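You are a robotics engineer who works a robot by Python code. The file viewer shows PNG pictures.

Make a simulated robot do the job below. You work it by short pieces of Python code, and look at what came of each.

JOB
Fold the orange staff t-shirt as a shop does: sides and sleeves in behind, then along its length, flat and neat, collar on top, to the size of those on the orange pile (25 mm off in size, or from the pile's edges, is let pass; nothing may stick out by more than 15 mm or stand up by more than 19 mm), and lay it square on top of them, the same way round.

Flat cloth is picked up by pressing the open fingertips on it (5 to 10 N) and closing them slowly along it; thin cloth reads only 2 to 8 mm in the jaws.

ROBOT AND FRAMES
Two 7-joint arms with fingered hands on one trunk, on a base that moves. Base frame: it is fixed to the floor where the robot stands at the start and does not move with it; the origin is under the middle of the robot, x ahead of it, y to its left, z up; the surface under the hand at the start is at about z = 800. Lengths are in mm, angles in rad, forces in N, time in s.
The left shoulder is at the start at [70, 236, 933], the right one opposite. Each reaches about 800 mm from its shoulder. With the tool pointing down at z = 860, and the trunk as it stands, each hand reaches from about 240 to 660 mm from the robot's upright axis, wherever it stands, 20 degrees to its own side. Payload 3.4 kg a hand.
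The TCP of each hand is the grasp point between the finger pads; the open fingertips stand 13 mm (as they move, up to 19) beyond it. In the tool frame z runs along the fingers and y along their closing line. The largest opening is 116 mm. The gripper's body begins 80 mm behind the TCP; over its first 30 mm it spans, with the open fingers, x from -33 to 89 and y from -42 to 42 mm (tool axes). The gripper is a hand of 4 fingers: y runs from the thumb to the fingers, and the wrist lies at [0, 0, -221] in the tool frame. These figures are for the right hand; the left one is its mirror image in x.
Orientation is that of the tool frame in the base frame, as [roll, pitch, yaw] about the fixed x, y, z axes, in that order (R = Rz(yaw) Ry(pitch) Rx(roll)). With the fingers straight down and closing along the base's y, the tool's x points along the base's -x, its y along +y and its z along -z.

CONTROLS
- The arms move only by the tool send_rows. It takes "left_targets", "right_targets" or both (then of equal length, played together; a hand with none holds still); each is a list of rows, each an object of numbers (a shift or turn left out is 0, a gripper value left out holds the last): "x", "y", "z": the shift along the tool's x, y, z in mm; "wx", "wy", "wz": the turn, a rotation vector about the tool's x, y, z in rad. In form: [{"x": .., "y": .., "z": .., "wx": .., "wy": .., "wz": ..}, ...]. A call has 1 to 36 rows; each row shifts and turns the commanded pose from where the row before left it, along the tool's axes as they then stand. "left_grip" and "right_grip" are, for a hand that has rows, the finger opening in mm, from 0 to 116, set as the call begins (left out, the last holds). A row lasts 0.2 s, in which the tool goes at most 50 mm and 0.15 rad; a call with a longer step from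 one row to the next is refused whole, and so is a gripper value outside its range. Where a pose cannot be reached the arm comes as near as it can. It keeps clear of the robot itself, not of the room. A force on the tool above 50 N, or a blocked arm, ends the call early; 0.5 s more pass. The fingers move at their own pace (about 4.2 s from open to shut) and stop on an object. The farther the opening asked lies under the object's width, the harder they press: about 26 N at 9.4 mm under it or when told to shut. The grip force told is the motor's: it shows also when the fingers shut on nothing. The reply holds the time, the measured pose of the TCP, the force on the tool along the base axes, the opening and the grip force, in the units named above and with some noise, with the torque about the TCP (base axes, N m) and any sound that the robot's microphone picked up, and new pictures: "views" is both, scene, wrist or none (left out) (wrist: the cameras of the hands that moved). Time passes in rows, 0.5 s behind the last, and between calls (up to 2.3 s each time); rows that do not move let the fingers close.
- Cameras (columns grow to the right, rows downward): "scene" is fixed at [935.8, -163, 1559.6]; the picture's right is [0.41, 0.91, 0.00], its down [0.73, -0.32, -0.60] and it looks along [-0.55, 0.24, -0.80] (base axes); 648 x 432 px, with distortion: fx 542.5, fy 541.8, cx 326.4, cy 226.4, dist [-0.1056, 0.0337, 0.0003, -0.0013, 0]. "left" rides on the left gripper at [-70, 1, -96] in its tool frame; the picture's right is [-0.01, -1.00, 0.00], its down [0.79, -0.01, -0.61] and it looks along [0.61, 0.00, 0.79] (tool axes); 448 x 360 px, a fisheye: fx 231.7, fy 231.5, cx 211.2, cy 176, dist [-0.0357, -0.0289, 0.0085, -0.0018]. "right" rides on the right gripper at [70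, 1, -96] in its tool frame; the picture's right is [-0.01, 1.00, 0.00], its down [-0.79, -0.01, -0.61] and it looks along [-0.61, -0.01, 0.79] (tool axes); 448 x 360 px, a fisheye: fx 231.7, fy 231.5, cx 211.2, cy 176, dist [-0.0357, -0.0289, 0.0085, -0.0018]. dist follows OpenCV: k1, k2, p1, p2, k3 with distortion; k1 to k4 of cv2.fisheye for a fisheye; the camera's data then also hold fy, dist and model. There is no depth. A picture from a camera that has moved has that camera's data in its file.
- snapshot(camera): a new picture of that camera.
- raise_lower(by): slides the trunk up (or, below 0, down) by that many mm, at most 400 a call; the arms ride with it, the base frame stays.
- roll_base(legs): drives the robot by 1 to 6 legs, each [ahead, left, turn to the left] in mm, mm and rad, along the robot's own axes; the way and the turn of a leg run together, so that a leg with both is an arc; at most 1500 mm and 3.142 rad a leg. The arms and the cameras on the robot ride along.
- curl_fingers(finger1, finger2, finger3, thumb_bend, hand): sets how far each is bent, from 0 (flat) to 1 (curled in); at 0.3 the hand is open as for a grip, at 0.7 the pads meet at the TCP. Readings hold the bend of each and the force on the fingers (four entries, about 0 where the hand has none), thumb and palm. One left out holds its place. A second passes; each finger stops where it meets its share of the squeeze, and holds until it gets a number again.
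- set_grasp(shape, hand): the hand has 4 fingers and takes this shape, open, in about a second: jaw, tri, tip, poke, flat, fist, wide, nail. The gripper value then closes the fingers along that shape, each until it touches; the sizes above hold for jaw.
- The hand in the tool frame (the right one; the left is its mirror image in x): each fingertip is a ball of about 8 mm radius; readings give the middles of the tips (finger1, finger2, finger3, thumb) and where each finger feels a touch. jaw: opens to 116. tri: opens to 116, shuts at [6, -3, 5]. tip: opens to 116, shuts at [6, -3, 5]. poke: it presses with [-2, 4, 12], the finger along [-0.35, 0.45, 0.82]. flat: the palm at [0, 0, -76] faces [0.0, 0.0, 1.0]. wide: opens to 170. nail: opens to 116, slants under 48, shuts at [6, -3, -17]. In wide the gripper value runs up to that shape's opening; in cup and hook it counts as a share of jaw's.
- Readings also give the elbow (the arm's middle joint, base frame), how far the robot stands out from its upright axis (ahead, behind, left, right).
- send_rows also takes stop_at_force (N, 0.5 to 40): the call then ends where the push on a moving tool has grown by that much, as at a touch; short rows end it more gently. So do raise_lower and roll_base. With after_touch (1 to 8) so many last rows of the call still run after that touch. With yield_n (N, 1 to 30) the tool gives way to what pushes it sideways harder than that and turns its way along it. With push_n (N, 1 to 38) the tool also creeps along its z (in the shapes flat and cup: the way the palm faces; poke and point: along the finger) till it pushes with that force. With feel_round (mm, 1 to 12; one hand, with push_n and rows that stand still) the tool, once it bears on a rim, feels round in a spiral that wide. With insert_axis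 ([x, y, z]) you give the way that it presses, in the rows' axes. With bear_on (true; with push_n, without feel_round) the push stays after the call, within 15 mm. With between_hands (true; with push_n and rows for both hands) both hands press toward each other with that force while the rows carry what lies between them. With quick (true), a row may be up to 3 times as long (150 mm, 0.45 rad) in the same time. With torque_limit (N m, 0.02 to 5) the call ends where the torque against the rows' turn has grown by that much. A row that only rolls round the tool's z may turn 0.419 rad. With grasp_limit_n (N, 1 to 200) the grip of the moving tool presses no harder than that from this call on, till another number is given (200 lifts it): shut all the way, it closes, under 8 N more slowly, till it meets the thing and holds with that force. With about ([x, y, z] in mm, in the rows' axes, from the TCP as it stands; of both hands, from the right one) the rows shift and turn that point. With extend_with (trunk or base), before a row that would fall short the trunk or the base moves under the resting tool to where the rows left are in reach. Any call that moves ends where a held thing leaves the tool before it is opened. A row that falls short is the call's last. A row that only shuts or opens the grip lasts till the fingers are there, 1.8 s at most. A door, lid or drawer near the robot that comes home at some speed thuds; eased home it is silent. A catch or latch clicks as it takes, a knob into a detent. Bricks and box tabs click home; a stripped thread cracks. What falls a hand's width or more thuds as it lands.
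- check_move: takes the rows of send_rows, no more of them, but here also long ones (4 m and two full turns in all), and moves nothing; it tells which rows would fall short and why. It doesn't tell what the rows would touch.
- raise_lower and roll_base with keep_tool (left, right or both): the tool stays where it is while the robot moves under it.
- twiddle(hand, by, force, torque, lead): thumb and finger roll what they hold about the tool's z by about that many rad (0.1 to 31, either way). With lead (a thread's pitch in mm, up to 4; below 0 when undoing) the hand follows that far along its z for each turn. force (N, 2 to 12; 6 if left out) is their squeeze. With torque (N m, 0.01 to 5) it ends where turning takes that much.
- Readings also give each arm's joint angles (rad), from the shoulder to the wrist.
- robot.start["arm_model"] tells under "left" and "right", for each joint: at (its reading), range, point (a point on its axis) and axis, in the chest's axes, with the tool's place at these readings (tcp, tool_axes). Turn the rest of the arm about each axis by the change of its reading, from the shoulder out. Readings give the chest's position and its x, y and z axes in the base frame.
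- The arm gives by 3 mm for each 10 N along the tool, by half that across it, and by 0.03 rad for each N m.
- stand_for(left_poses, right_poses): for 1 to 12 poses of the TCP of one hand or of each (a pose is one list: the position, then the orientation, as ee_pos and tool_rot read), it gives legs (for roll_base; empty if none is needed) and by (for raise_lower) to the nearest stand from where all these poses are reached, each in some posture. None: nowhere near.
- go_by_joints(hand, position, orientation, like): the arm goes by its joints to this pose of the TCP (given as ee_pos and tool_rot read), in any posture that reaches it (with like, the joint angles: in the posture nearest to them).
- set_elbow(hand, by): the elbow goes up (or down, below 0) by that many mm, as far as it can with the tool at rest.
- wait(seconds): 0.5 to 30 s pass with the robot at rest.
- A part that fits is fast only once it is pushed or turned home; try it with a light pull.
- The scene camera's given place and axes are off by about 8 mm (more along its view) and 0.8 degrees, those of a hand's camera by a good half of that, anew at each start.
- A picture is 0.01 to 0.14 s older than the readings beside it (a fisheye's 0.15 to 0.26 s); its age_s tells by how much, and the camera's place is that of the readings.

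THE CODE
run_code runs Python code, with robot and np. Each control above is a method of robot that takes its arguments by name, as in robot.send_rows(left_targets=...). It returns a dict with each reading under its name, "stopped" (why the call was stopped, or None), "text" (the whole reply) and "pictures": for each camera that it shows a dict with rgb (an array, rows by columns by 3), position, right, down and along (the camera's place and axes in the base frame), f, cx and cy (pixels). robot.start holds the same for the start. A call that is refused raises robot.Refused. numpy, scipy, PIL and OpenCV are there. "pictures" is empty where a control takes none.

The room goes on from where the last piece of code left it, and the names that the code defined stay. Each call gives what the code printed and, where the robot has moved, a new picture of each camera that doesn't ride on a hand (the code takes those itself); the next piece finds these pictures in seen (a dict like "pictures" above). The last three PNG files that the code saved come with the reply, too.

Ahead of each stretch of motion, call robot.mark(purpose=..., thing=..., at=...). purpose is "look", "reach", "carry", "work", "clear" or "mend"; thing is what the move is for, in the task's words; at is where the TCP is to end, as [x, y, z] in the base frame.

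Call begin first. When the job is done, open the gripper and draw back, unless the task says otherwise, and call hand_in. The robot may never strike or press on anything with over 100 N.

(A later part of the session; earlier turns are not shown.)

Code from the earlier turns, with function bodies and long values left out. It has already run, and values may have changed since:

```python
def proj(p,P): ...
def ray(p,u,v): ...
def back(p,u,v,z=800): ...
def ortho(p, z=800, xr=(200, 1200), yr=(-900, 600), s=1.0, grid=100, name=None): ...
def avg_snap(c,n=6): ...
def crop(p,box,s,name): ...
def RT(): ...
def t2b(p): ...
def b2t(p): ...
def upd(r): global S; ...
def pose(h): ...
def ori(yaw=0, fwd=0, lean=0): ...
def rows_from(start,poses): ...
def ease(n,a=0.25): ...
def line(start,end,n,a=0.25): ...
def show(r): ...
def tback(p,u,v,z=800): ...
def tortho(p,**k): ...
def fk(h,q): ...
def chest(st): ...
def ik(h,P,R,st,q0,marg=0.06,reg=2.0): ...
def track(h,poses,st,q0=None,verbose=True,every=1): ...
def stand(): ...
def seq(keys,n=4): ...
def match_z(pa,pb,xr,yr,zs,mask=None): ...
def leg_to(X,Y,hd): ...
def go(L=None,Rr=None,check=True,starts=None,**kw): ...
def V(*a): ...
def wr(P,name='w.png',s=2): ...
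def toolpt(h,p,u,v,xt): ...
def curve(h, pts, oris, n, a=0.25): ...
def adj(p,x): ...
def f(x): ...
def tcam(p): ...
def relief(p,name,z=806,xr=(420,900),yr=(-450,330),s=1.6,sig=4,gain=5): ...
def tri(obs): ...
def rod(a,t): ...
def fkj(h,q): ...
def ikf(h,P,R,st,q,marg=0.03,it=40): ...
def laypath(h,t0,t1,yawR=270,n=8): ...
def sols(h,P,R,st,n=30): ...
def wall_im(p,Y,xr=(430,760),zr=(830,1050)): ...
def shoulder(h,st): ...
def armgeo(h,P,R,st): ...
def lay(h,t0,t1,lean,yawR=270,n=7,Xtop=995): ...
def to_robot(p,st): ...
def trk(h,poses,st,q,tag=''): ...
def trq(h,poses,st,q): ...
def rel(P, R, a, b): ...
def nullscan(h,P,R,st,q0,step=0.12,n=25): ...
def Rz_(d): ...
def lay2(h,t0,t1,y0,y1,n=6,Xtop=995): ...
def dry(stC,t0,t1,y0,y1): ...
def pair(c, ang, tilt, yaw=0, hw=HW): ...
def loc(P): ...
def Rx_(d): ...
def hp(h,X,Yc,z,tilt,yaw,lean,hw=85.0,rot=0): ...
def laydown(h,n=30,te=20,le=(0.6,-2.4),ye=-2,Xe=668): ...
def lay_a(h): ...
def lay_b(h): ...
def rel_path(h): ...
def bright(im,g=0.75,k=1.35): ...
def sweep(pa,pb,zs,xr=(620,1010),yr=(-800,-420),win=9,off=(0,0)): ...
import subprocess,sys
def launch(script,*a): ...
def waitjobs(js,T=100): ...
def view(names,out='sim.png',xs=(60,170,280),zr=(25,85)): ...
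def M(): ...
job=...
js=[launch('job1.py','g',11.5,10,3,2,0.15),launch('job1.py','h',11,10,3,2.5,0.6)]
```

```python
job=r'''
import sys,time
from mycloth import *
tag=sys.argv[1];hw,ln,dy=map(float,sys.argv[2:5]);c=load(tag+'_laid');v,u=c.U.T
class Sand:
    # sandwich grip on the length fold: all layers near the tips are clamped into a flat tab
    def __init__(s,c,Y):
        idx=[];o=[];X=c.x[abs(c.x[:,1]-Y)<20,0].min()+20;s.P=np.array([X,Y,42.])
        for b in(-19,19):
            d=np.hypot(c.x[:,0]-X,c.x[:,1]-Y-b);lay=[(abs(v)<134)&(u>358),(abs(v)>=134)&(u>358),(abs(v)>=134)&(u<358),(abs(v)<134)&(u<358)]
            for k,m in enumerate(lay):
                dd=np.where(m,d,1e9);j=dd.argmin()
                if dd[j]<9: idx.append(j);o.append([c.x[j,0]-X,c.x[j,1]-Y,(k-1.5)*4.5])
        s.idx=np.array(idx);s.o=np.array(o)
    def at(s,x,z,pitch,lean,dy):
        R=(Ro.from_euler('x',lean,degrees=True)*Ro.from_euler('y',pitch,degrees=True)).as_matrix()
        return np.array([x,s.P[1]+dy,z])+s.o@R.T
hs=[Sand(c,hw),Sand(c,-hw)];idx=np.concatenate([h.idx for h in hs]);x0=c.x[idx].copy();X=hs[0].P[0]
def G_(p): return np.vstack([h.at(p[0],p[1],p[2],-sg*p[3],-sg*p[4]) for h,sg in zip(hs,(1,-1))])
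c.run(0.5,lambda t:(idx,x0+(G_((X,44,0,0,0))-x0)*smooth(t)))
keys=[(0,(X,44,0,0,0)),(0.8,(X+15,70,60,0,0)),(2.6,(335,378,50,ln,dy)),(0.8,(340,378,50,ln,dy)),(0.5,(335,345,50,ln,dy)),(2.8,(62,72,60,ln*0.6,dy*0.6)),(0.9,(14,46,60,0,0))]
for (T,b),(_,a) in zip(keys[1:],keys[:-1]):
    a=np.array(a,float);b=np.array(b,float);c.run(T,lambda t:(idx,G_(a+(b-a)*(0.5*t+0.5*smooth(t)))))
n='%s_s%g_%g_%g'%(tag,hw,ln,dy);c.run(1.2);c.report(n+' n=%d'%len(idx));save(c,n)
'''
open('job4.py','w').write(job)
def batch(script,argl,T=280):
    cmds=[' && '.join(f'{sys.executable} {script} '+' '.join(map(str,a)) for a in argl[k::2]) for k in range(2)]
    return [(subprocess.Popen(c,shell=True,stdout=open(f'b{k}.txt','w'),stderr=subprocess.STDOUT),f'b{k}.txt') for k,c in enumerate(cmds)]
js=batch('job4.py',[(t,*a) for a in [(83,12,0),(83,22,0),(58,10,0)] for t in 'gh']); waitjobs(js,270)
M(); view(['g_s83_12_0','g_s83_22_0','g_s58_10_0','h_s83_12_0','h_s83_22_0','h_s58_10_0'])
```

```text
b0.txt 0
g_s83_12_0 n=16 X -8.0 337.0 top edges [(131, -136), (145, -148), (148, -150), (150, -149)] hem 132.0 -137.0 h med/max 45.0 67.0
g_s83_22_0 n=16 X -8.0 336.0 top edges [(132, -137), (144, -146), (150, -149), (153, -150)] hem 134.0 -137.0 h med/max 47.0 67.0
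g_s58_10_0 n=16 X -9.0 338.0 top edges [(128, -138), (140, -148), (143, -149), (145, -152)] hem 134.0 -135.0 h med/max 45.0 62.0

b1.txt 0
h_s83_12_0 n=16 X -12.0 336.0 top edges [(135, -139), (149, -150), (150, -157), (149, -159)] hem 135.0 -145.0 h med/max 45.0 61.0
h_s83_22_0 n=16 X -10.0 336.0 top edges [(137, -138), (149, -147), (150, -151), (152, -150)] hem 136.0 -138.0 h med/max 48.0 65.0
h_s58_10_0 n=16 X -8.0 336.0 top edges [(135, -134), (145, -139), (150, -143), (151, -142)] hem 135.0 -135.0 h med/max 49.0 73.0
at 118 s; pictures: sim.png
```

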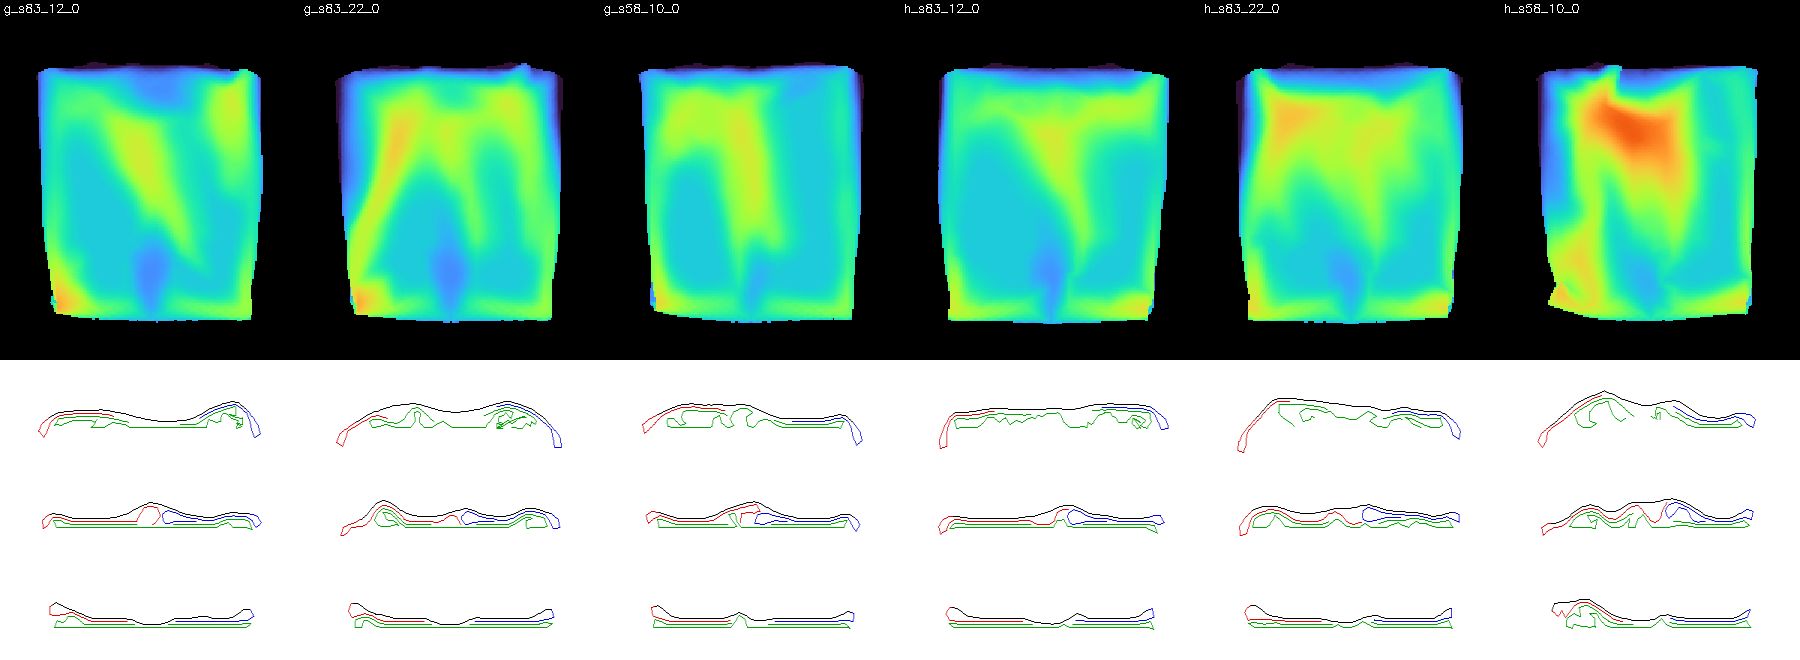

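```python
job=r'''
import sys,time
from mycloth import *
tag,kind=sys.argv[1:3];a1,a2,a3=map(float,sys.argv[3:6]);c=load(tag+'_laid');v,u=c.U.T
if kind=='push':
    def mk(f):
        def balls(t):
            y,z=f(t);return [(np.array([x,sg*y,z]),10.5) for x in(a1-19,a1+19) for sg in(1,-1)]
        return balls
    c.balls=mk(lambda t:(185-37*t,14));c.run(0.8)
    c.balls=mk(lambda t:(148,14+26*t));c.run(0.5)
    c.balls=mk(lambda t:(148-(148-a2)*t,40));c.run(1.0)
    c.balls=mk(lambda t:(a2+(185-a2)*t,40));c.run(0.7);c.balls=None
else:
    gs=[]
    for sg in(1,-1):
        idx=[]
        for X in(a1-19,a1+19):
            m=(u<358)&(abs(c.x[:,0]-X)<7)&(sg*v>110);k=np.where(m)[0]
            w=sg*c.x[k,1]-0.7*c.x[k,2];va=v[k[w.argmax()]];idx+=list(k[abs(v[k]-va)<19])
        idx=np.array(idx);P=c.x[idx].mean(0);gs.append((idx,P,c.x[idx]-P,sg))
    I=np.concatenate([g[0] for g in gs])
    def G_(p): return np.vstack([np.array([P[0],P[1]-sg*p[0],P[2]+(p[1]-P[2])*p[3]])+o@Ro.from_euler('x',sg*p[2],degrees=True).as_matrix().T for idx,P,o,sg in gs])
    keys=[(0,(0,48,0,0)),(0.6,(0,48,30,1)),(1.2,(a2,48,30+a3,1)),(0.4,(a2,44,30+a3,1))]
    for (T,b),(_,a) in zip(keys[1:],keys[:-1]):
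        a=np.array(a,float);b=np.array(b,float);c.run(T,lambda t:(I,G_(a+(b-a)*t)))
n='%s_%s%g_%g_%g'%(tag,kind,a1,a2,a3);c.run(1.5);c.report(n);save(c,n)
'''
open('job5.py','w').write(job)
A_=[('push',250,128,0),('push',250,112,0),('grip',250,30,0),('grip',250,45,0),('grip',250,35,-100)]
js=batch('job5.py',[(t,*a) for a in A_ for t in 'gh']); waitjobs(js,270)
M(); view([f'g_{k}{a}_{b}_{c}' for k,a,b,c in A_],xs=(170,230,280))
```

```text
b0.txt 0
g_push250_128_0 X -14.0 339.0 top edges [(132, -134), (146, -154), (152, -161), (153, -163)] hem 140.0 -149.0 h med/max 42.0 59.0
g_push250_112_0 X -14.0 339.0 top edges [(132, -134), (146, -154), (153, -161), (153, -163)] hem 140.0 -149.0 h med/max 42.0 59.0
g_grip250_30_0 X -15.0 341.0 top edges [(133, -136), (146, -155), (153, -162), (159, -164)] hem 144.0 -149.0 h med/max 42.0 59.0
g_grip250_45_0 X -14.0 339.0 top edges [(134, -136), (148, -153), (157, -156), (162, -149)] hem 145.0 -151.0 h med/max 42.0 58.0
g_grip250_35_-100 X -14.0 340.0 top edges [(134, -135), (147, -151), (154, -144), (162, -139)] hem 145.0 -152.0 h med/max 43.0 59.0

b1.txt 0
h_push250_128_0 X -11.0 340.0 top edges [(129, -133), (148, -151), (155, -159), (157, -163)] hem 141.0 -151.0 h med/max 43.0 69.0
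h_push250_112_0 X -11.0 341.0 top edges [(129, -133), (148, -151), (150, -159), (149, -163)] hem 136.0 -151.0 h med/max 43.0 69.0
h_grip250_30_0 X -12.0 339.0 top edges [(130, -136), (150, -152), (156, -160), (159, -165)] hem 142.0 -151.0 h med/max 43.0 68.0
h_grip250_45_0 X -12.0 339.0 top edges [(130, -136), (150, -151), (157, -153), (161, -148)] hem 142.0 -152.0 h med/max 44.0 68.0
h_grip250_35_-100 X -11.0 339.0 top edges [(130, -135), (149, -148), (156, -142), (160, -137)] hem 142.0 -154.0 h med/max 45.0 68.0
at 118 s; pictures: sim.png
```

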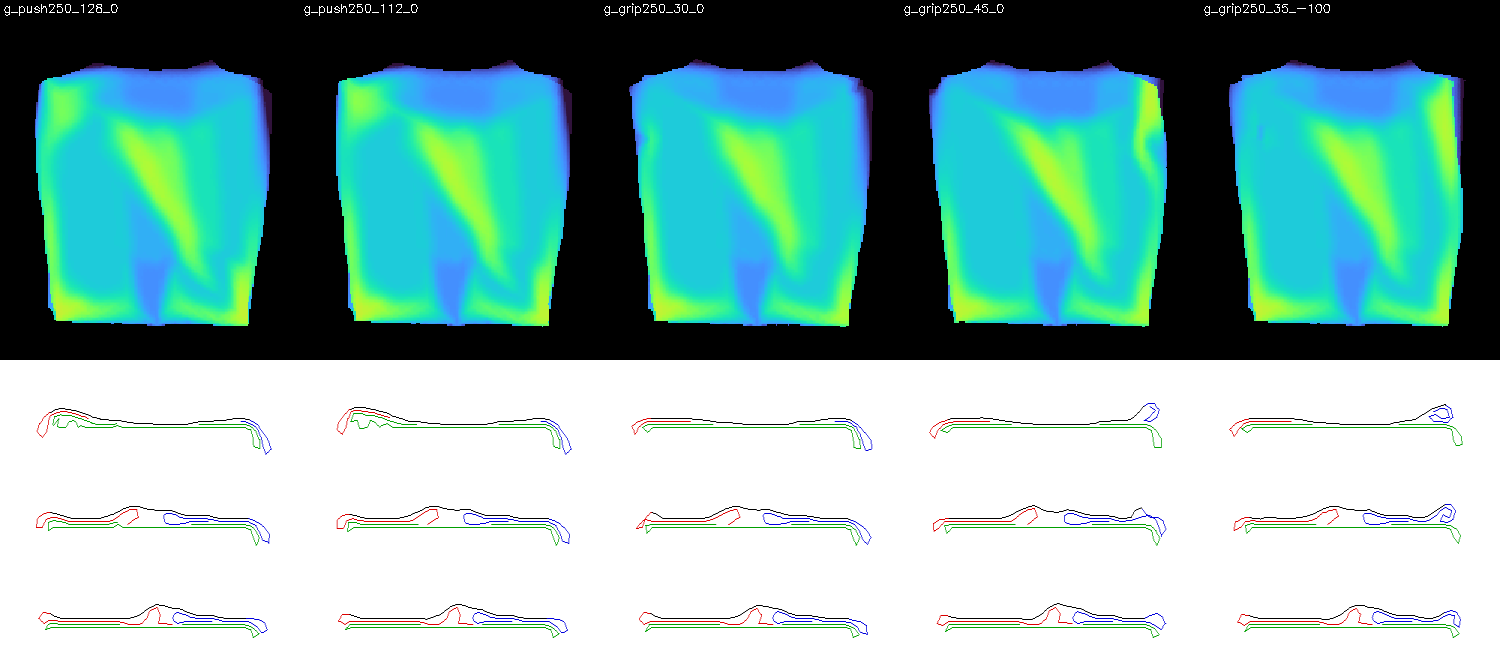

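```python
s=open('mycloth.py').read()
s=s.replace("def save(c,n)",r'''def taper(s,hw_mid,hw_sh,down=False,hw_hem=None):
    v,u=s.U.T;k=(hw_mid-hw_sh)/(358-30.);al=np.arctan(k);x=np.zeros((s.N,3));x[:,0]=358-u;x[:,1]=v;x[:,2]=22
    for sg,r in[(1,5.),(-1,9.5)]:
        nv,nu=np.cos(al),-np.sin(al);d=(sg*v-(hw_mid+2-np.pi*r/2))*nv+(u-358)*nu;a=np.clip(d/r,0,np.pi);m=d>0
        sh=r*np.sin(a)-np.maximum(d-np.pi*r,0)-d
        x[m,1]=(v+sg*sh*nv)[m];x[m,0]=(358-u-sh*nu)[m];x[m,2]=(22-r+r*np.cos(a))[m]
        if sg==1: s.fl=m.copy()
        else: s.fl|=m
    if down: x[:,2]=25-x[:,2]
    s.x=x
def save(c,n)''')
open('mycloth.py','w').write(s)
job=r'''
import sys,time
from mycloth import *
tag,kind=sys.argv[1:3];hm,hs_,gy=map(float,sys.argv[3:6])
ell,st,kc={'g':(11.5,2,.15),'h':(11,2.5,.6)}[tag]
c=Cloth(ell=ell,h=10,t=3,dt=5e-4);c.stiff(st);c.kc=kc;v,u=c.U.T;n='%s_%s%g_%g_%g'%(tag,kind,hm,hs_,gy)
taper(c,hm,hs_,down=kind=='col');c.run(0.8)
if kind=='dir':
    hs=[Hand(c,(0,y,6),33,[~c.fl,c.fl],12) for y in(gy,-gy)]
    path(c,hs,[(0,(0,6,0,0,0,0)),(0.8,(0,8,1,0,0,0)),(3,(0,385,1,0,0,0)),(0.8,(0,385,1,35,0,0))])
    c.box=(np.array([-352+6,-130,-50]),np.array([-26-6,130,24]))
    path(c,hs,[(0,(0,385,1,35,0,0)),(0.5,(-8,345,1,40,3,-5)),(2.6,(-280,70,1,20,0,0)),(0.9,(-332,44,1,15,0,0))])
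    c.run(1.0);c.x[:,0]+=352
else:
    hs=[Hand(c,(-315,y,6),23,[~c.fl,c.fl],10) for y in(95,-95)]
    path(c,hs,[(0,(-315,6,0,0,0,0)),(0.5,(-315,8,1,0,0,0)),(1.5,(-120,200,1,0,0,0)),(1.5,(120,200,1,-20,0,0)),(1.6,(318,35,1,-30,0,0))]);c.run(0.8);c.report('packet');save(c,n+'_p')
    lay=[~c.fl&(u<358),c.fl&(u<358),c.fl&(u>358),~c.fl&(u>358)]
    hs=[Hand(c,(282,y,10),30,lay,15) for y in(gy,-gy)]
    path(c,hs,[(0,(282,10,0,0,0,0)),(0.7,(282,12,1,0,0,0)),(2.6,(20,300,1,0,0,0)),(0.8,(0,350,1,0,0,0))])
    c.box=(np.array([-330+6,-130,-50]),np.array([10-6,130,24]))
    path(c,hs,[(0,(0,350,1,0,0,0)),(0.4,(-5,290,1,0,0,0)),(2.4,(-230,75,1,0,0,0)),(0.8,(-280,50,1,0,0,0))])
    c.run(1.0);c.x[:,0]=10-c.x[:,0]
c.box=None;c.report(n);save(c,n)
'''
open('job6.py','w').write(job)
A_=[('dir',128,108,80),('col',134,134,100)]
js=batch('job6.py',[(t,*a) for a in A_ for t in 'gh']); waitjobs(js,280)
M(); view([f'{t}_{k}{a}_{b}_{c}' for k,a,b,c in A_ for t in 'gh'])
```

```text
b0.txt 0
g_dir128_108_80 X -17.0 337.0 top edges [(126, -127), (131, -117), (134, -109), (136, -109)] hem 153.0 -151.0 h med/max 42.0 65.0
packet X 17.0 376.0 top edges [(135, -135), (134, -135), (135, -135), (135, -136)] hem 135.0 -135.0 h med/max 14.0 25.0
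g_col134_134_100 X 80.0 329.0 top edges [(141, -138), (140, -139), (135, -137), None] hem 142.0 -141.0 h med/max 51.0 71.0

b1.txt 0
h_dir128_108_80 X -14.0 342.0 top edges [(128, -125), (128, -115), (128, -116), (127, -119)] hem 152.0 -149.0 h med/max 43.0 69.0
packet X 17.0 377.0 top edges [(135, -135), (135, -135), (135, -135), (135, -135)] hem 134.0 -135.0 h med/max 15.0 38.0
h_col134_134_100 X 84.0 328.0 top edges [(141, -138), (136, -135), (133, -137), None] hem 140.0 -138.0 h med/max 55.0 78.0
at 118 s; pictures: sim.png
```

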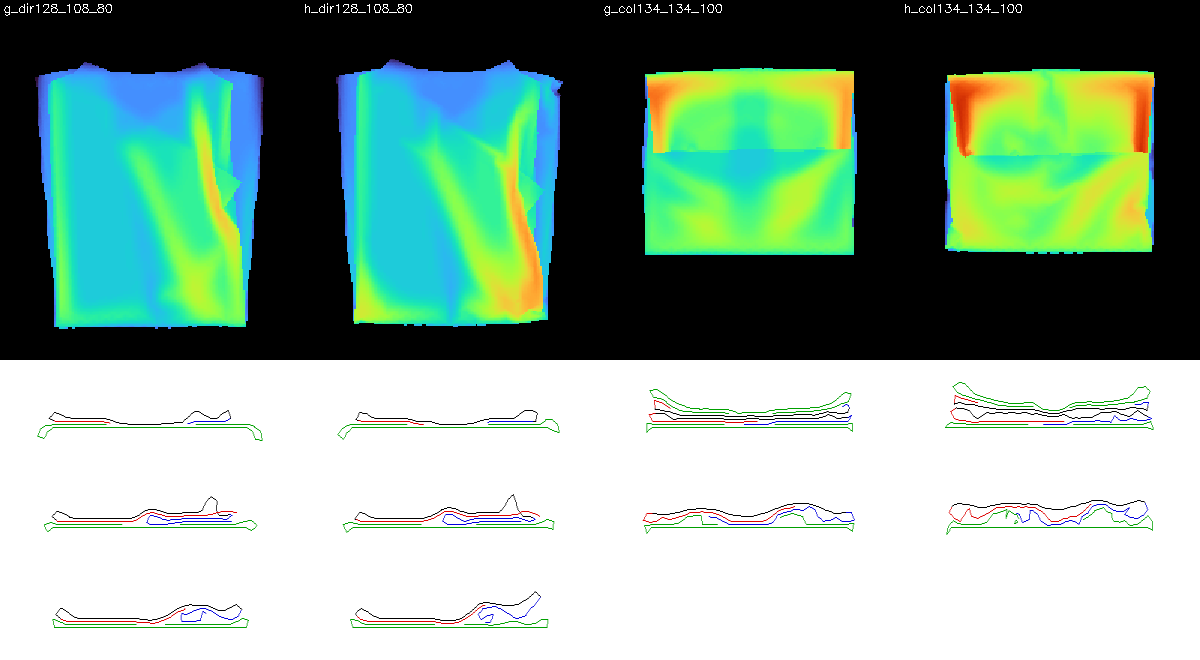

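```python
import inspect
from PIL import Image
ps=avg_snap('scene',10); pl=avg_snap('left',8); pr=avg_snap('right',8)
Image.fromarray(ps['rgb']).resize((1296,864),Image.LANCZOS).save('a_scene.png')
im=np.hstack([pl['rgb'],pr['rgb']])
Image.fromarray(im).resize((1792,720),Image.LANCZOS).save('a_hands.png')
o=tortho(ps,z=850,xr=(600,1050),yr=(-820,-380),s=2,grid=50,name='a_ortho.png')
```

```text
at 118 s; pictures: a_scene.png, a_hands.png, a_ortho.png
```

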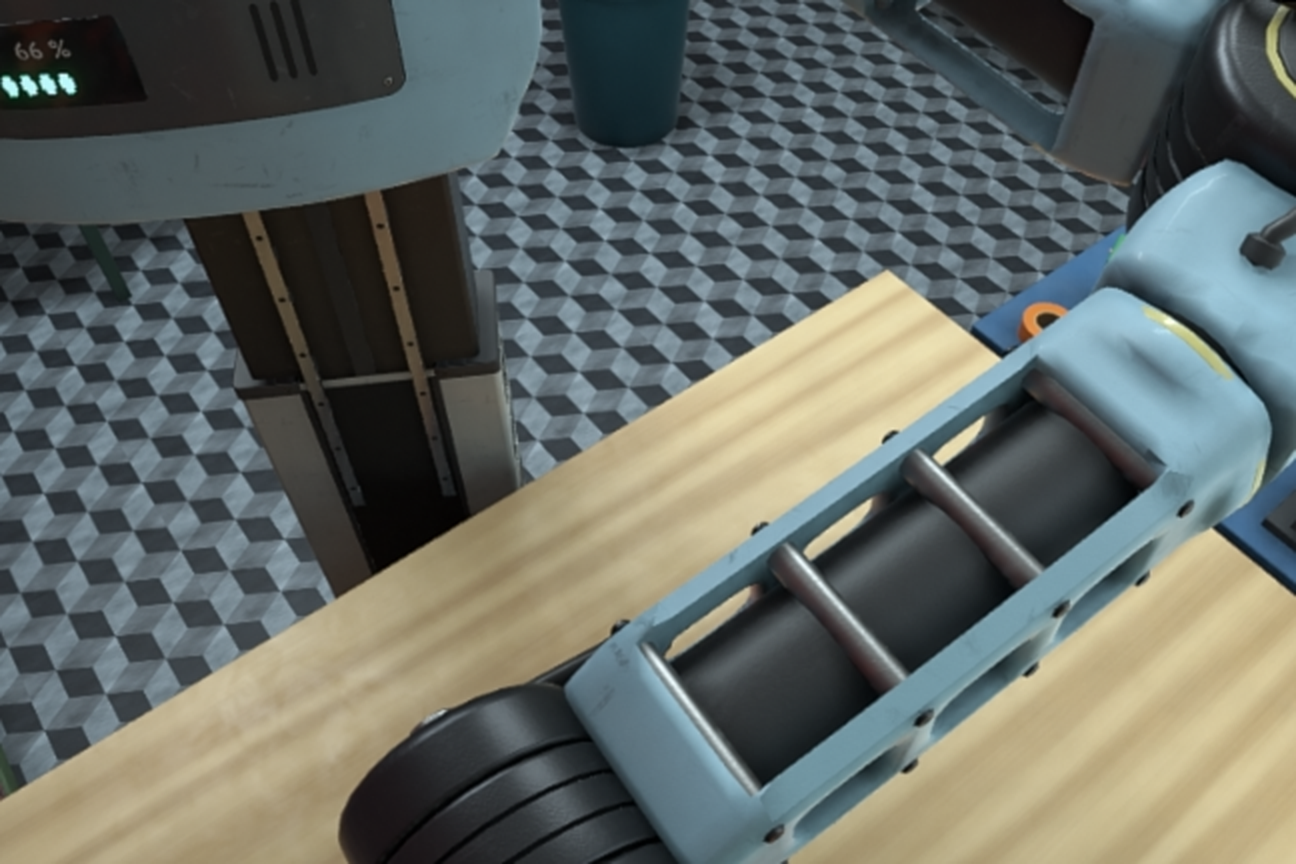

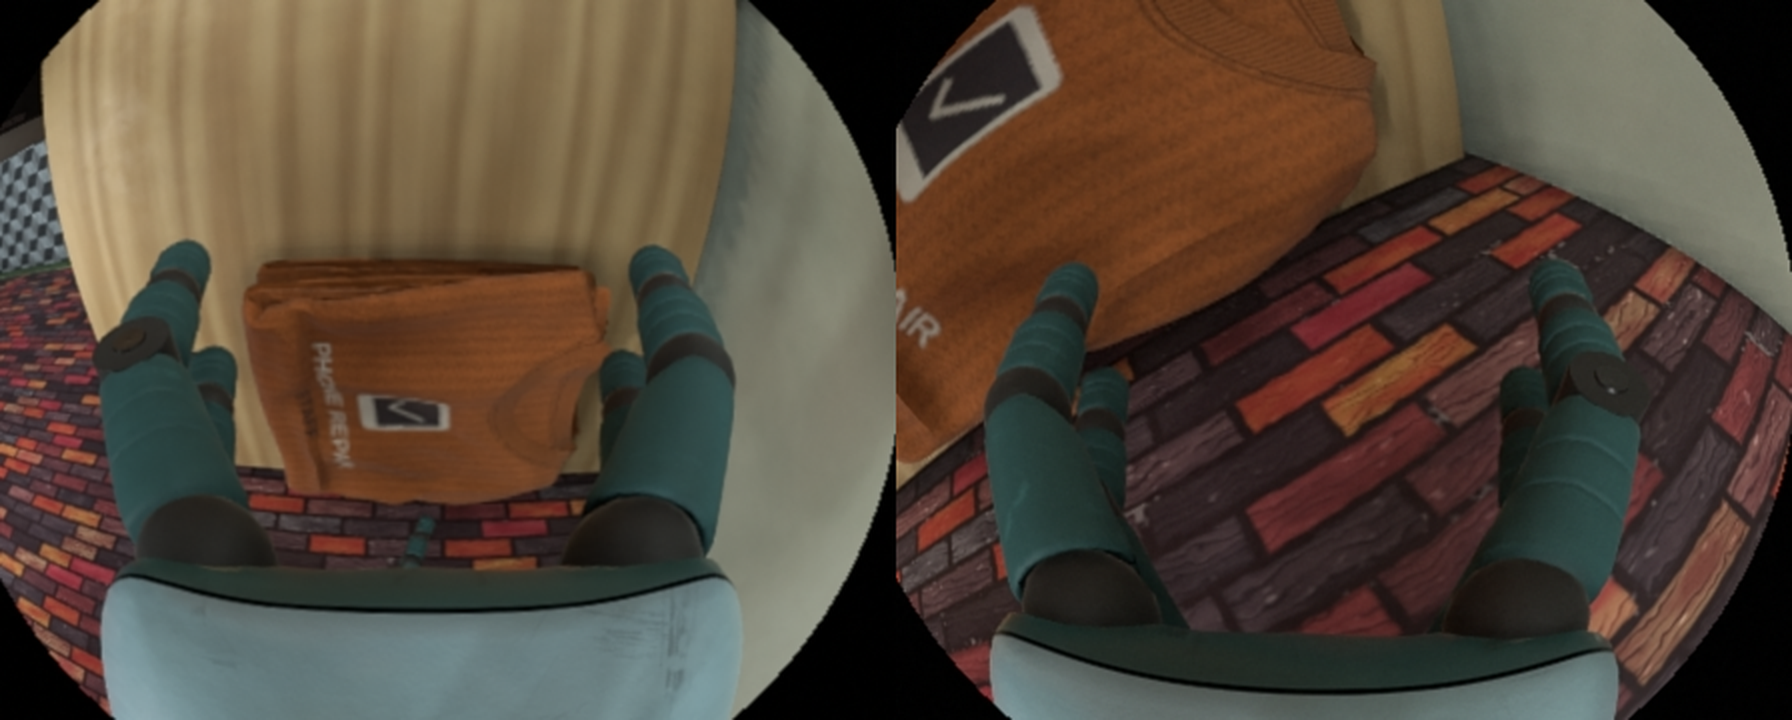

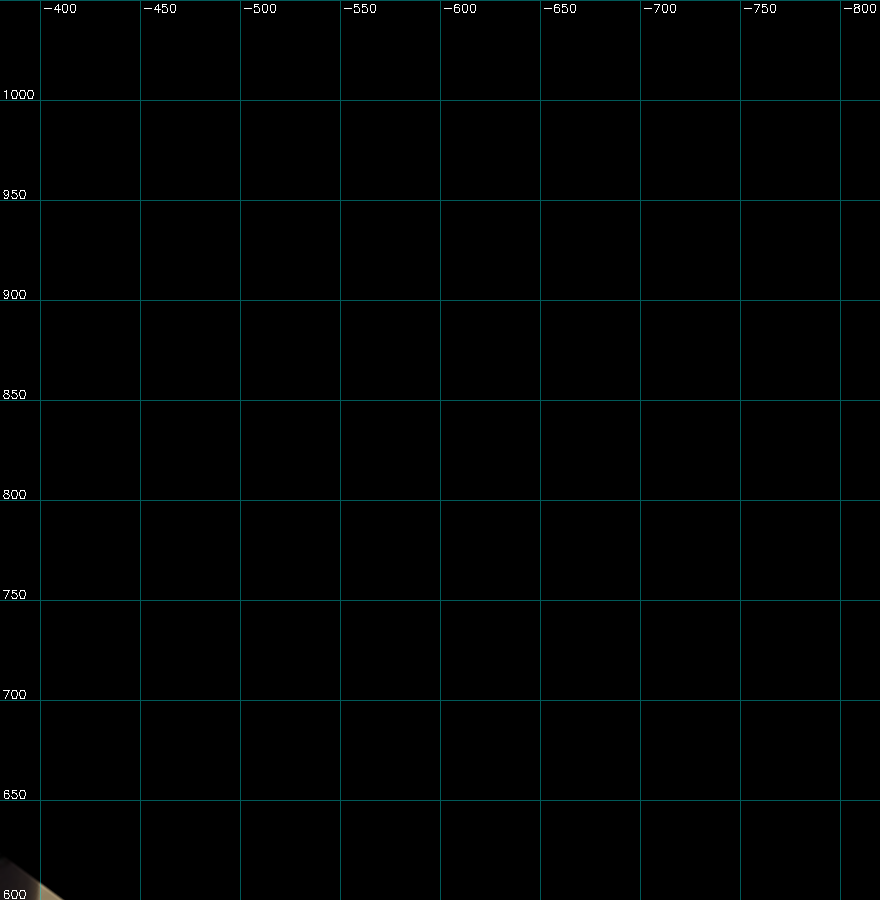

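```python
o1=tortho(pl,z=848,xr=(600,1050),yr=(-820,-380),s=2,grid=50,name='a_ol.png')
o2=tortho(pr,z=848,xr=(600,1050),yr=(-820,-380),s=2,grid=50,name='a_or.png')
Image.fromarray(pl['rgb'][110:270,100:330]).resize((1380,960),Image.BICUBIC).save('a_cl.png')
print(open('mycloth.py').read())
```

```text
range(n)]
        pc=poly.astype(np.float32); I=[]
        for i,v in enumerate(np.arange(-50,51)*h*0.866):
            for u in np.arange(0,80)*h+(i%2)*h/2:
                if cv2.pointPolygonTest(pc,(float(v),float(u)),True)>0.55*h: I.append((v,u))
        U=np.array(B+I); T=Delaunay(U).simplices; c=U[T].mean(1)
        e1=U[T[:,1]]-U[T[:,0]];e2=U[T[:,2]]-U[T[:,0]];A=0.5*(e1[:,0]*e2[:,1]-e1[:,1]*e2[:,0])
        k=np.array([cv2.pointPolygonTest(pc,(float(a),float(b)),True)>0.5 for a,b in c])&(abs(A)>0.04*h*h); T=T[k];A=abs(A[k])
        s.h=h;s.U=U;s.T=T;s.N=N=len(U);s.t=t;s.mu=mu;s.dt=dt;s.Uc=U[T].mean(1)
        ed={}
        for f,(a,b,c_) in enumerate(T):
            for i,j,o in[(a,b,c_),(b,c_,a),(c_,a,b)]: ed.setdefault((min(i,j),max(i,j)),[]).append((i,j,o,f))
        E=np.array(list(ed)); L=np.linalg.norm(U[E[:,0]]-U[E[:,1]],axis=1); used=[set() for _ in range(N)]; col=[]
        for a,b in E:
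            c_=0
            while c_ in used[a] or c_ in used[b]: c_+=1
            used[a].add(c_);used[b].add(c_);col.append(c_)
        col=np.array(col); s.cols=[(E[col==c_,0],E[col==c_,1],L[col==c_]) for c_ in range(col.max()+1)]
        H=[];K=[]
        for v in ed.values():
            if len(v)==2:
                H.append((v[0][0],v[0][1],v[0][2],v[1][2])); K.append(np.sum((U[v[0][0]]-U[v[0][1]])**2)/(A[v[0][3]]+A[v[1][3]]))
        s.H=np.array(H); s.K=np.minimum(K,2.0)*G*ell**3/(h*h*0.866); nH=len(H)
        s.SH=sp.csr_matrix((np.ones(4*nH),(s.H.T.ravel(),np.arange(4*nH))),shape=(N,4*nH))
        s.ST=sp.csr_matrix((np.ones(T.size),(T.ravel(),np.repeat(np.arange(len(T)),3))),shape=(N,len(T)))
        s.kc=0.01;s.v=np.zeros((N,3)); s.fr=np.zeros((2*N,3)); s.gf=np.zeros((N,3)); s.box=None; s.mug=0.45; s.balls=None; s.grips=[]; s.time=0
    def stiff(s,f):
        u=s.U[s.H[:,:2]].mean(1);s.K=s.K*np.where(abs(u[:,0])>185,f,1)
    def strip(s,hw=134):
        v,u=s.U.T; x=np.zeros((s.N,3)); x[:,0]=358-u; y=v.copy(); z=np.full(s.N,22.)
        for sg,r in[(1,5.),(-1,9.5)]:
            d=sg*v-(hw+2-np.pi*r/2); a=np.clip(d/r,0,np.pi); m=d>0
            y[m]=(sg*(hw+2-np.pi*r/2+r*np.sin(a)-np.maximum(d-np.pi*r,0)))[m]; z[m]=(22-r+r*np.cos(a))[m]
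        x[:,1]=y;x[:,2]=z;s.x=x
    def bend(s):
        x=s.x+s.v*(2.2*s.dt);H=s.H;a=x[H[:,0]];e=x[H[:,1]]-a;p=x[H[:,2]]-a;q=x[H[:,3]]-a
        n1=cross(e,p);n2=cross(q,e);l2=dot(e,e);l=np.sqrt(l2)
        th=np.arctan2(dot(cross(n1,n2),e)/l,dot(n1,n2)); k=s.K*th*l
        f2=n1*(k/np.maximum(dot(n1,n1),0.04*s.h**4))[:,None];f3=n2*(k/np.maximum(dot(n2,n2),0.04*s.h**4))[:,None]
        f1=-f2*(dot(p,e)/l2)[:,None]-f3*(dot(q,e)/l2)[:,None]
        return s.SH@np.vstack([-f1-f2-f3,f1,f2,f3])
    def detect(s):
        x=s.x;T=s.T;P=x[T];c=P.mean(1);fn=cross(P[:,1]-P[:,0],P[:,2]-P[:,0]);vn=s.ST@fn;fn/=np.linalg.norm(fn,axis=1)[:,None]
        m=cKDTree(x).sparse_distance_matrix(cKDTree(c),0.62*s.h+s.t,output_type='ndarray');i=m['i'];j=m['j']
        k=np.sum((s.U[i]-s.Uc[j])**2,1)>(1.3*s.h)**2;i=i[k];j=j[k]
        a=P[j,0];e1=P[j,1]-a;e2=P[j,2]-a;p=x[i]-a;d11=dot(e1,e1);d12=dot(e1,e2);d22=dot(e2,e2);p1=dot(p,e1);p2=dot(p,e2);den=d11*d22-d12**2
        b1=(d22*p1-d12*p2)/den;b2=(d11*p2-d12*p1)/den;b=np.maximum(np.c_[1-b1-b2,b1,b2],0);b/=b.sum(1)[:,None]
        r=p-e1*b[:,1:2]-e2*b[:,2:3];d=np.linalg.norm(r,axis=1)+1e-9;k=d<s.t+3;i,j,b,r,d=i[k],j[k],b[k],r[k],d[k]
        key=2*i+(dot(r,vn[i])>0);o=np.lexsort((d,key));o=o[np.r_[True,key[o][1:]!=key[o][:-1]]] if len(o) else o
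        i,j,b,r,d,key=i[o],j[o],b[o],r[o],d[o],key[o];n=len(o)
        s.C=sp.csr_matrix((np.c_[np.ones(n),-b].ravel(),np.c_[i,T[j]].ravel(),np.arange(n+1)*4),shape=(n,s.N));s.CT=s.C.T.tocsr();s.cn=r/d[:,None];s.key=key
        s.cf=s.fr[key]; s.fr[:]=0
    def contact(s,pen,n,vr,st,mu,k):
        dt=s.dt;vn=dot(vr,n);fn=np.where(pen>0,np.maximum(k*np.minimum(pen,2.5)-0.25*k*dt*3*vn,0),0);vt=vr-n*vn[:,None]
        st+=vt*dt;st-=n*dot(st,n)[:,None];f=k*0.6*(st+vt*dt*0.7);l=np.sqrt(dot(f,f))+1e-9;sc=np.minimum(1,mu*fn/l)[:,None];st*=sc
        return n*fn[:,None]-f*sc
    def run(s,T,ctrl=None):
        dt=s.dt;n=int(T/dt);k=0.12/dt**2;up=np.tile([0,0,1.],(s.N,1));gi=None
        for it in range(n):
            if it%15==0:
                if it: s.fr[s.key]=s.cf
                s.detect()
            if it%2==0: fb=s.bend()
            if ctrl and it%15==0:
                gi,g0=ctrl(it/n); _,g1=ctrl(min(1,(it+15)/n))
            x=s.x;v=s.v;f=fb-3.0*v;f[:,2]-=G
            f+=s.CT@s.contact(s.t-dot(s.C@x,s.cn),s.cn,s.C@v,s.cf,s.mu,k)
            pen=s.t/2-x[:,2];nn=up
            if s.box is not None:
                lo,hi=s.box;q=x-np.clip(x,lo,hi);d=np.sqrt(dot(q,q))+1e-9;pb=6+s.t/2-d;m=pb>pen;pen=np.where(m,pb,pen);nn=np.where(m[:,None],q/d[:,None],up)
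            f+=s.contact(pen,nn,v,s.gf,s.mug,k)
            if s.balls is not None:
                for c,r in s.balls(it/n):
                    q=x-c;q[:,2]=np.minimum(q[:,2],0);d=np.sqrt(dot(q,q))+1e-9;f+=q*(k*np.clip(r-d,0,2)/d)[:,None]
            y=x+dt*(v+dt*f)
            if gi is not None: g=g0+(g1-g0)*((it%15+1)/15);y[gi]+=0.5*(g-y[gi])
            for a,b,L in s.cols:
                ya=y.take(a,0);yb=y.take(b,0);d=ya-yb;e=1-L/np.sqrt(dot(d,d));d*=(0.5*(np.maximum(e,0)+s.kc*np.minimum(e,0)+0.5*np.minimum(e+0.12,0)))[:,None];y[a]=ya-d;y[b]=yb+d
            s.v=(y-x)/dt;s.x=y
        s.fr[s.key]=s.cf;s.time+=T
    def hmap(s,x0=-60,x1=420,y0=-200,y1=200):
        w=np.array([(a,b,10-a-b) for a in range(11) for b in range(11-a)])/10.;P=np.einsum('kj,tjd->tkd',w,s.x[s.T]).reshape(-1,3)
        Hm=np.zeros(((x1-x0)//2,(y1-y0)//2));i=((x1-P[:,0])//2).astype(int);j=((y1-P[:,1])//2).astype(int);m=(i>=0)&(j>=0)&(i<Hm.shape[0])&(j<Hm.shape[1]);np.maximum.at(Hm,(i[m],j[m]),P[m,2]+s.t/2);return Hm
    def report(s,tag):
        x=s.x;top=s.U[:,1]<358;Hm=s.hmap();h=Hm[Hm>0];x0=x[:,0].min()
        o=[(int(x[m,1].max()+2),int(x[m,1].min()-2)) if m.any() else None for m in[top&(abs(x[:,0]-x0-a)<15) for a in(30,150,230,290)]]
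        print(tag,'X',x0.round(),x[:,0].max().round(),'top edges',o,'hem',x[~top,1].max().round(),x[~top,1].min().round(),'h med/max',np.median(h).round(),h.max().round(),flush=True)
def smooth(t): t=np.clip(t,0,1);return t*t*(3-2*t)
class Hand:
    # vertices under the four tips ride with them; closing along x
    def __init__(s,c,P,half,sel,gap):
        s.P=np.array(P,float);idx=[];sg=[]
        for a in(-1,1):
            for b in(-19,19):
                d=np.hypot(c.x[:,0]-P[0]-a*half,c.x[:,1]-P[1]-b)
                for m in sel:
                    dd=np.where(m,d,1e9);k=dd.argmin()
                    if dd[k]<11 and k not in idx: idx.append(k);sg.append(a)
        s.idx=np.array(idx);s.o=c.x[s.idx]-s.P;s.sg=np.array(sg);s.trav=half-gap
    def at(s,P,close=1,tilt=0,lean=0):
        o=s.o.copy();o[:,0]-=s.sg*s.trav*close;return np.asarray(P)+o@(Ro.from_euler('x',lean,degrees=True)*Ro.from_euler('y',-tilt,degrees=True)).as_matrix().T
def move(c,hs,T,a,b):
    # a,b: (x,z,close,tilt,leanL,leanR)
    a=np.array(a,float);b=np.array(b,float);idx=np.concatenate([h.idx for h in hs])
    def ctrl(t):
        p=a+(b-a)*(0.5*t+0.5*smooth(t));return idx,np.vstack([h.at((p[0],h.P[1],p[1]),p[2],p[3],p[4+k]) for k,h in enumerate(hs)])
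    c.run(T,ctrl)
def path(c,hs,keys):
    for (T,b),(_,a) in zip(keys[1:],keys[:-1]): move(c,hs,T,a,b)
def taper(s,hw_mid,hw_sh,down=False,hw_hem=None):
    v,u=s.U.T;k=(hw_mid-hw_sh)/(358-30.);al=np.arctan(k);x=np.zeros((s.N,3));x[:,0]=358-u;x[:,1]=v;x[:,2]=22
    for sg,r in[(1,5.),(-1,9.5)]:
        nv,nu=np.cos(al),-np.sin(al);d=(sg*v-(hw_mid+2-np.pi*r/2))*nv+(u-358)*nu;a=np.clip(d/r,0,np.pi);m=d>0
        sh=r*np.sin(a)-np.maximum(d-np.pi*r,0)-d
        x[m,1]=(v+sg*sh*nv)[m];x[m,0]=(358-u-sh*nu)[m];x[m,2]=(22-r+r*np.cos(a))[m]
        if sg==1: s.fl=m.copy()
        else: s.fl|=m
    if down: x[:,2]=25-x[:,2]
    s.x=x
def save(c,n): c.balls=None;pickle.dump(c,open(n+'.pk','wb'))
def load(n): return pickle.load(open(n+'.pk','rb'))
at 118 s; pictures: a_ol.png, a_or.png, a_cl.png
```

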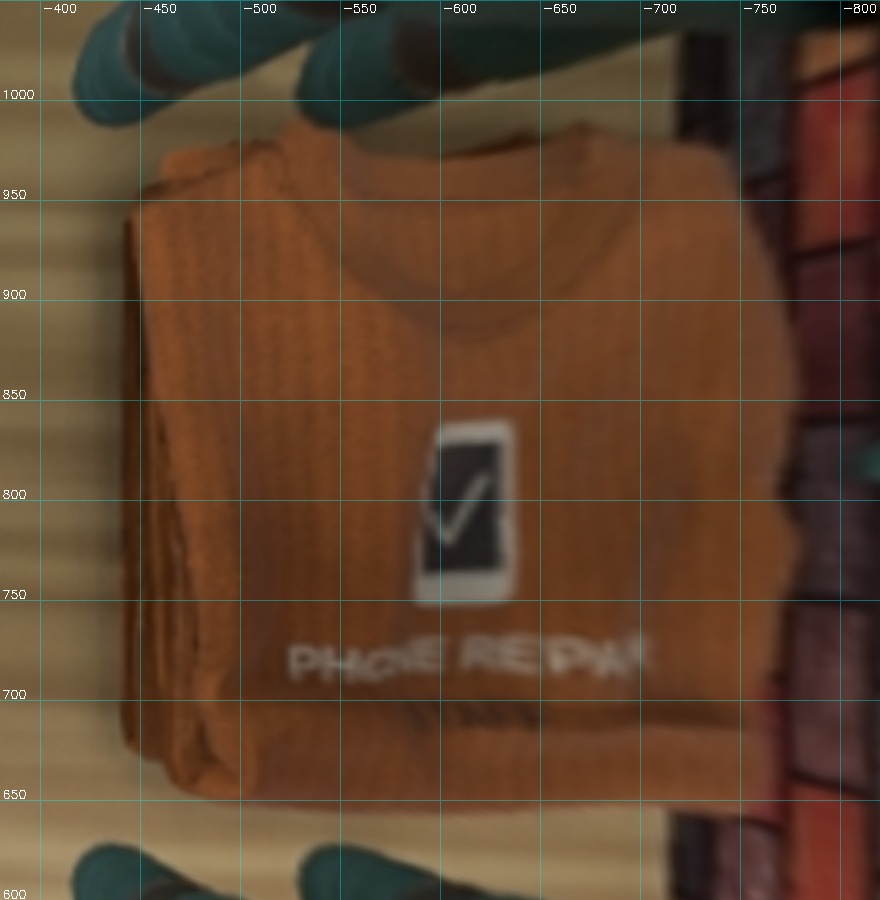

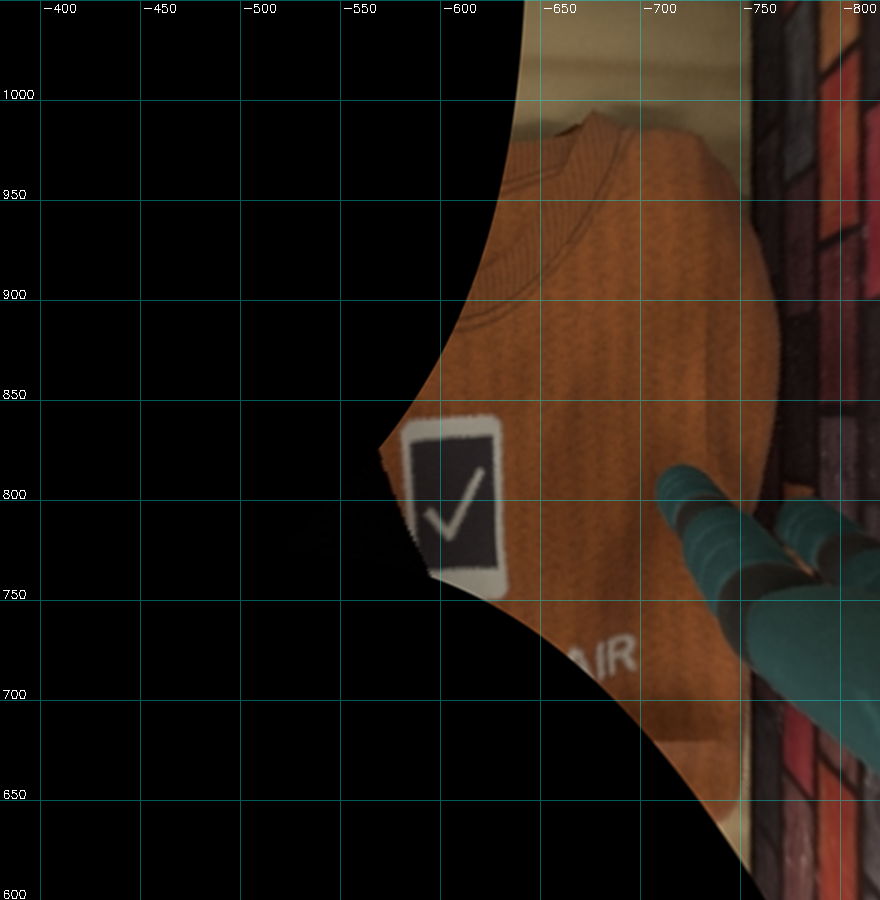

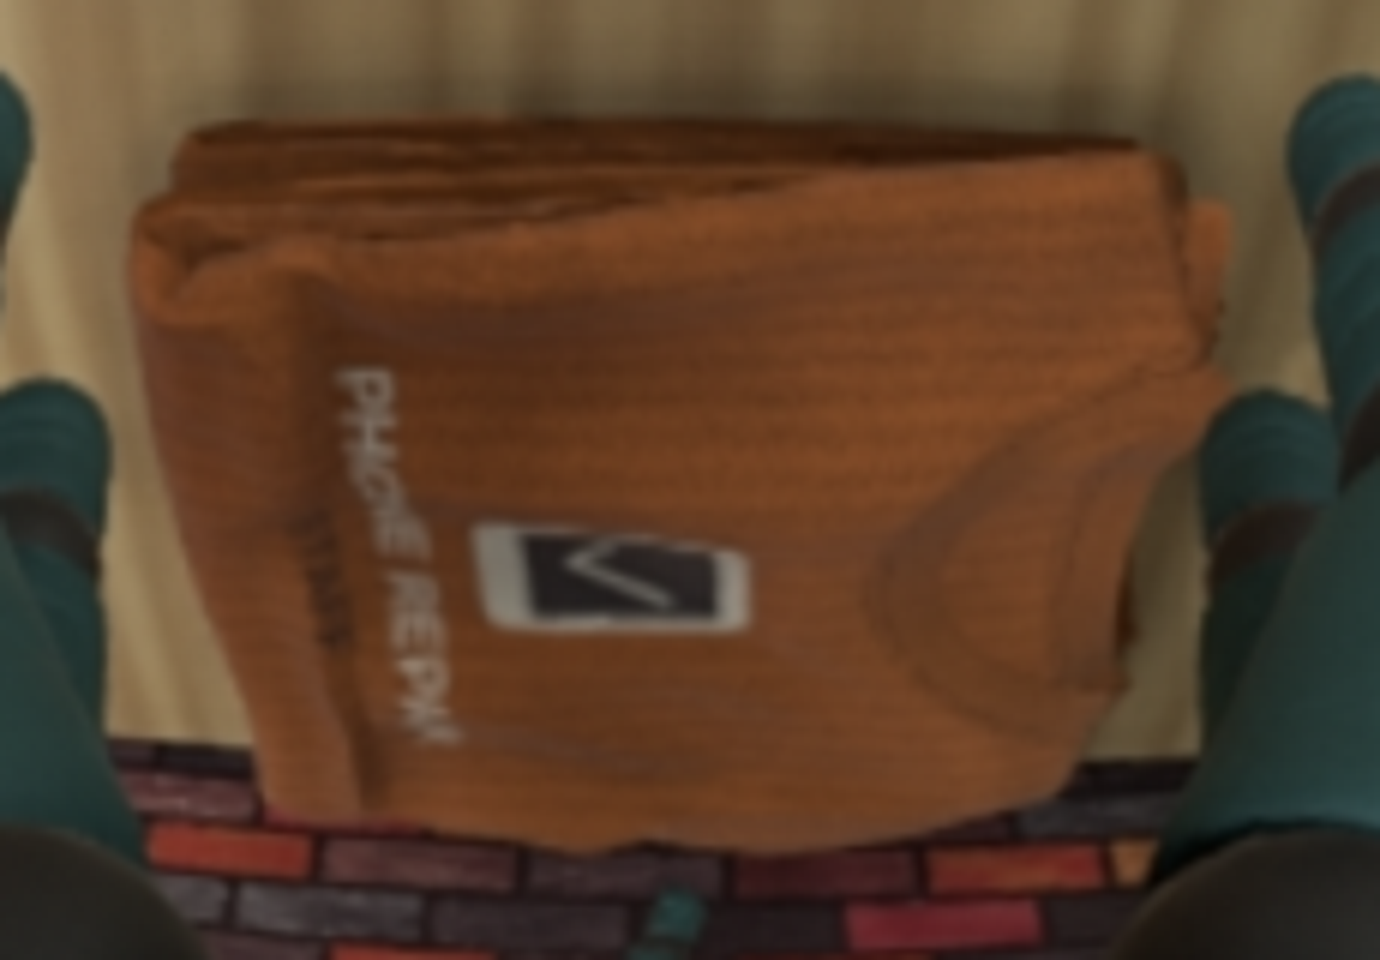

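```python
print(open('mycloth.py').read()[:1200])
import os,shutil,glob
print(os.cpu_count(), [shutil.which(x) for x in ('gcc','cc','g++','clang')])
for m in ('numba','cffi','Cython','torch','jax'):
    try: __import__(m); print(m,'yes')
    except Exception as e: print(m,'no')
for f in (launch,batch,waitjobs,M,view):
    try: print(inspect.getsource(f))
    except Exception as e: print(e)
print(sorted(glob.glob('*.pk')))
```

```text
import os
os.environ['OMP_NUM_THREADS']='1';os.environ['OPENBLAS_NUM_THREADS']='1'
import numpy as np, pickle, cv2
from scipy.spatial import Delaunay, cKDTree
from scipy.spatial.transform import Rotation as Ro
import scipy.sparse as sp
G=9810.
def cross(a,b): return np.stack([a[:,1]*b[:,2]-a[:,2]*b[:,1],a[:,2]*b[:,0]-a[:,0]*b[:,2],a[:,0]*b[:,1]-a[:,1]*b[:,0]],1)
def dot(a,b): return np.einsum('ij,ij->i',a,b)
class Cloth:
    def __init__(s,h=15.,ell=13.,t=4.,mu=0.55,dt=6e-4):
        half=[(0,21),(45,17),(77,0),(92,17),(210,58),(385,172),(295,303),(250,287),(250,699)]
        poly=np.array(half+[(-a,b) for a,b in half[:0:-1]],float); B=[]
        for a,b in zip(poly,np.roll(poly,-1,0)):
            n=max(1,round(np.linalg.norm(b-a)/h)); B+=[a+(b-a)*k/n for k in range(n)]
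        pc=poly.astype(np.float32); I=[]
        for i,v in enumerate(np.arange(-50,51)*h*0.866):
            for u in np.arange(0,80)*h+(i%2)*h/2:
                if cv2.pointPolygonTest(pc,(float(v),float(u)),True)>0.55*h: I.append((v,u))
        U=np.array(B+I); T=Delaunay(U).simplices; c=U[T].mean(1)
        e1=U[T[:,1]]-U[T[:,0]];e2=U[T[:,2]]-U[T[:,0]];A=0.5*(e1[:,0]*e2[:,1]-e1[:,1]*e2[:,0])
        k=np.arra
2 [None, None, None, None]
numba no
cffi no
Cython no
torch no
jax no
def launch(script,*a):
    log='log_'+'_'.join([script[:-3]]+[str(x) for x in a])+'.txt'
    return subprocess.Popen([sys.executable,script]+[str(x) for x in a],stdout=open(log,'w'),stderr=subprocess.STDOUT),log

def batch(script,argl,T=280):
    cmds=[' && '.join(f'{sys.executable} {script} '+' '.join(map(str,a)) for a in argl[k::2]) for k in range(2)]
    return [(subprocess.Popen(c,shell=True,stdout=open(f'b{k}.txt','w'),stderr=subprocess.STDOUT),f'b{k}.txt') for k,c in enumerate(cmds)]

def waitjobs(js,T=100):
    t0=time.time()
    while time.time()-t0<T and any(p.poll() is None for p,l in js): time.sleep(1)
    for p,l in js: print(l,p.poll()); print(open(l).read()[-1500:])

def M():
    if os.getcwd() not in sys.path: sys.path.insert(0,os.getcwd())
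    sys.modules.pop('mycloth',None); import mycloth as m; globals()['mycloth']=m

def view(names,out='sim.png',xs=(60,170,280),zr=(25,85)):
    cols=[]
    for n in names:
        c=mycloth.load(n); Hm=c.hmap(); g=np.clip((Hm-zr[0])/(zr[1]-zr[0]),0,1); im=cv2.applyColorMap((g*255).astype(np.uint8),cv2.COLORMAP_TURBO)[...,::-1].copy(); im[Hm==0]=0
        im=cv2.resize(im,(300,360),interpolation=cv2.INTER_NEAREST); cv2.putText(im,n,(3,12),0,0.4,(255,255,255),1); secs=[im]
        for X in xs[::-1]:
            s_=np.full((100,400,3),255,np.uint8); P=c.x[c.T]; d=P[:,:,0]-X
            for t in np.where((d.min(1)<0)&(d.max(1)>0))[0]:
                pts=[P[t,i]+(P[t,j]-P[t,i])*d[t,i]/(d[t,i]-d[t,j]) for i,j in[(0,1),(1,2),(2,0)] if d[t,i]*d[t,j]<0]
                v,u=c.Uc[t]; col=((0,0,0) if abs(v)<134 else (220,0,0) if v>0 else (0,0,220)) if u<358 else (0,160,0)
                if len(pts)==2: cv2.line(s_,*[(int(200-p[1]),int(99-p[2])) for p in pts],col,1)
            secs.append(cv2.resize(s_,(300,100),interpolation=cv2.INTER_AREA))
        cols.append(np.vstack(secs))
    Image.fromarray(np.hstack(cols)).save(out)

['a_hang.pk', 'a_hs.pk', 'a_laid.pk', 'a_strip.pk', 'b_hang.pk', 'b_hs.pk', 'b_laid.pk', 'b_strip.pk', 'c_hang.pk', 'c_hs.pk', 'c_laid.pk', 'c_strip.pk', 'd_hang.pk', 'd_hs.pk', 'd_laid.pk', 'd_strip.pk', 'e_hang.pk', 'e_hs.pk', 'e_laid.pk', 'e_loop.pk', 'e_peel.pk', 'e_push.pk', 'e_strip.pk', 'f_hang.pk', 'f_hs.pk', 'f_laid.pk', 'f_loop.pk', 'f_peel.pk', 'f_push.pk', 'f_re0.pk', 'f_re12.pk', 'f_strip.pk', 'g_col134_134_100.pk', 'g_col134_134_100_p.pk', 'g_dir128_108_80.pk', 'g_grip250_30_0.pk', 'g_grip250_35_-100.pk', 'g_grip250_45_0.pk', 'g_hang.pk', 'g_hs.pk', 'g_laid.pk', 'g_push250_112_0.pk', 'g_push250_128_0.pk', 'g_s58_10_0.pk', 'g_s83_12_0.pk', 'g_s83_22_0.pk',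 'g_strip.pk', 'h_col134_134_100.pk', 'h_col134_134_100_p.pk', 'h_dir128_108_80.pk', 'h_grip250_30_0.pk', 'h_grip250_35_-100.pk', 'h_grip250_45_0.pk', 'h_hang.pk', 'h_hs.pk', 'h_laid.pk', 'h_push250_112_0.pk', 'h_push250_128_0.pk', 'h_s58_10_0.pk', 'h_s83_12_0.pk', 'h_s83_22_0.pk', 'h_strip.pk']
at 118 s; pictures: none, as the robot has not moved
```

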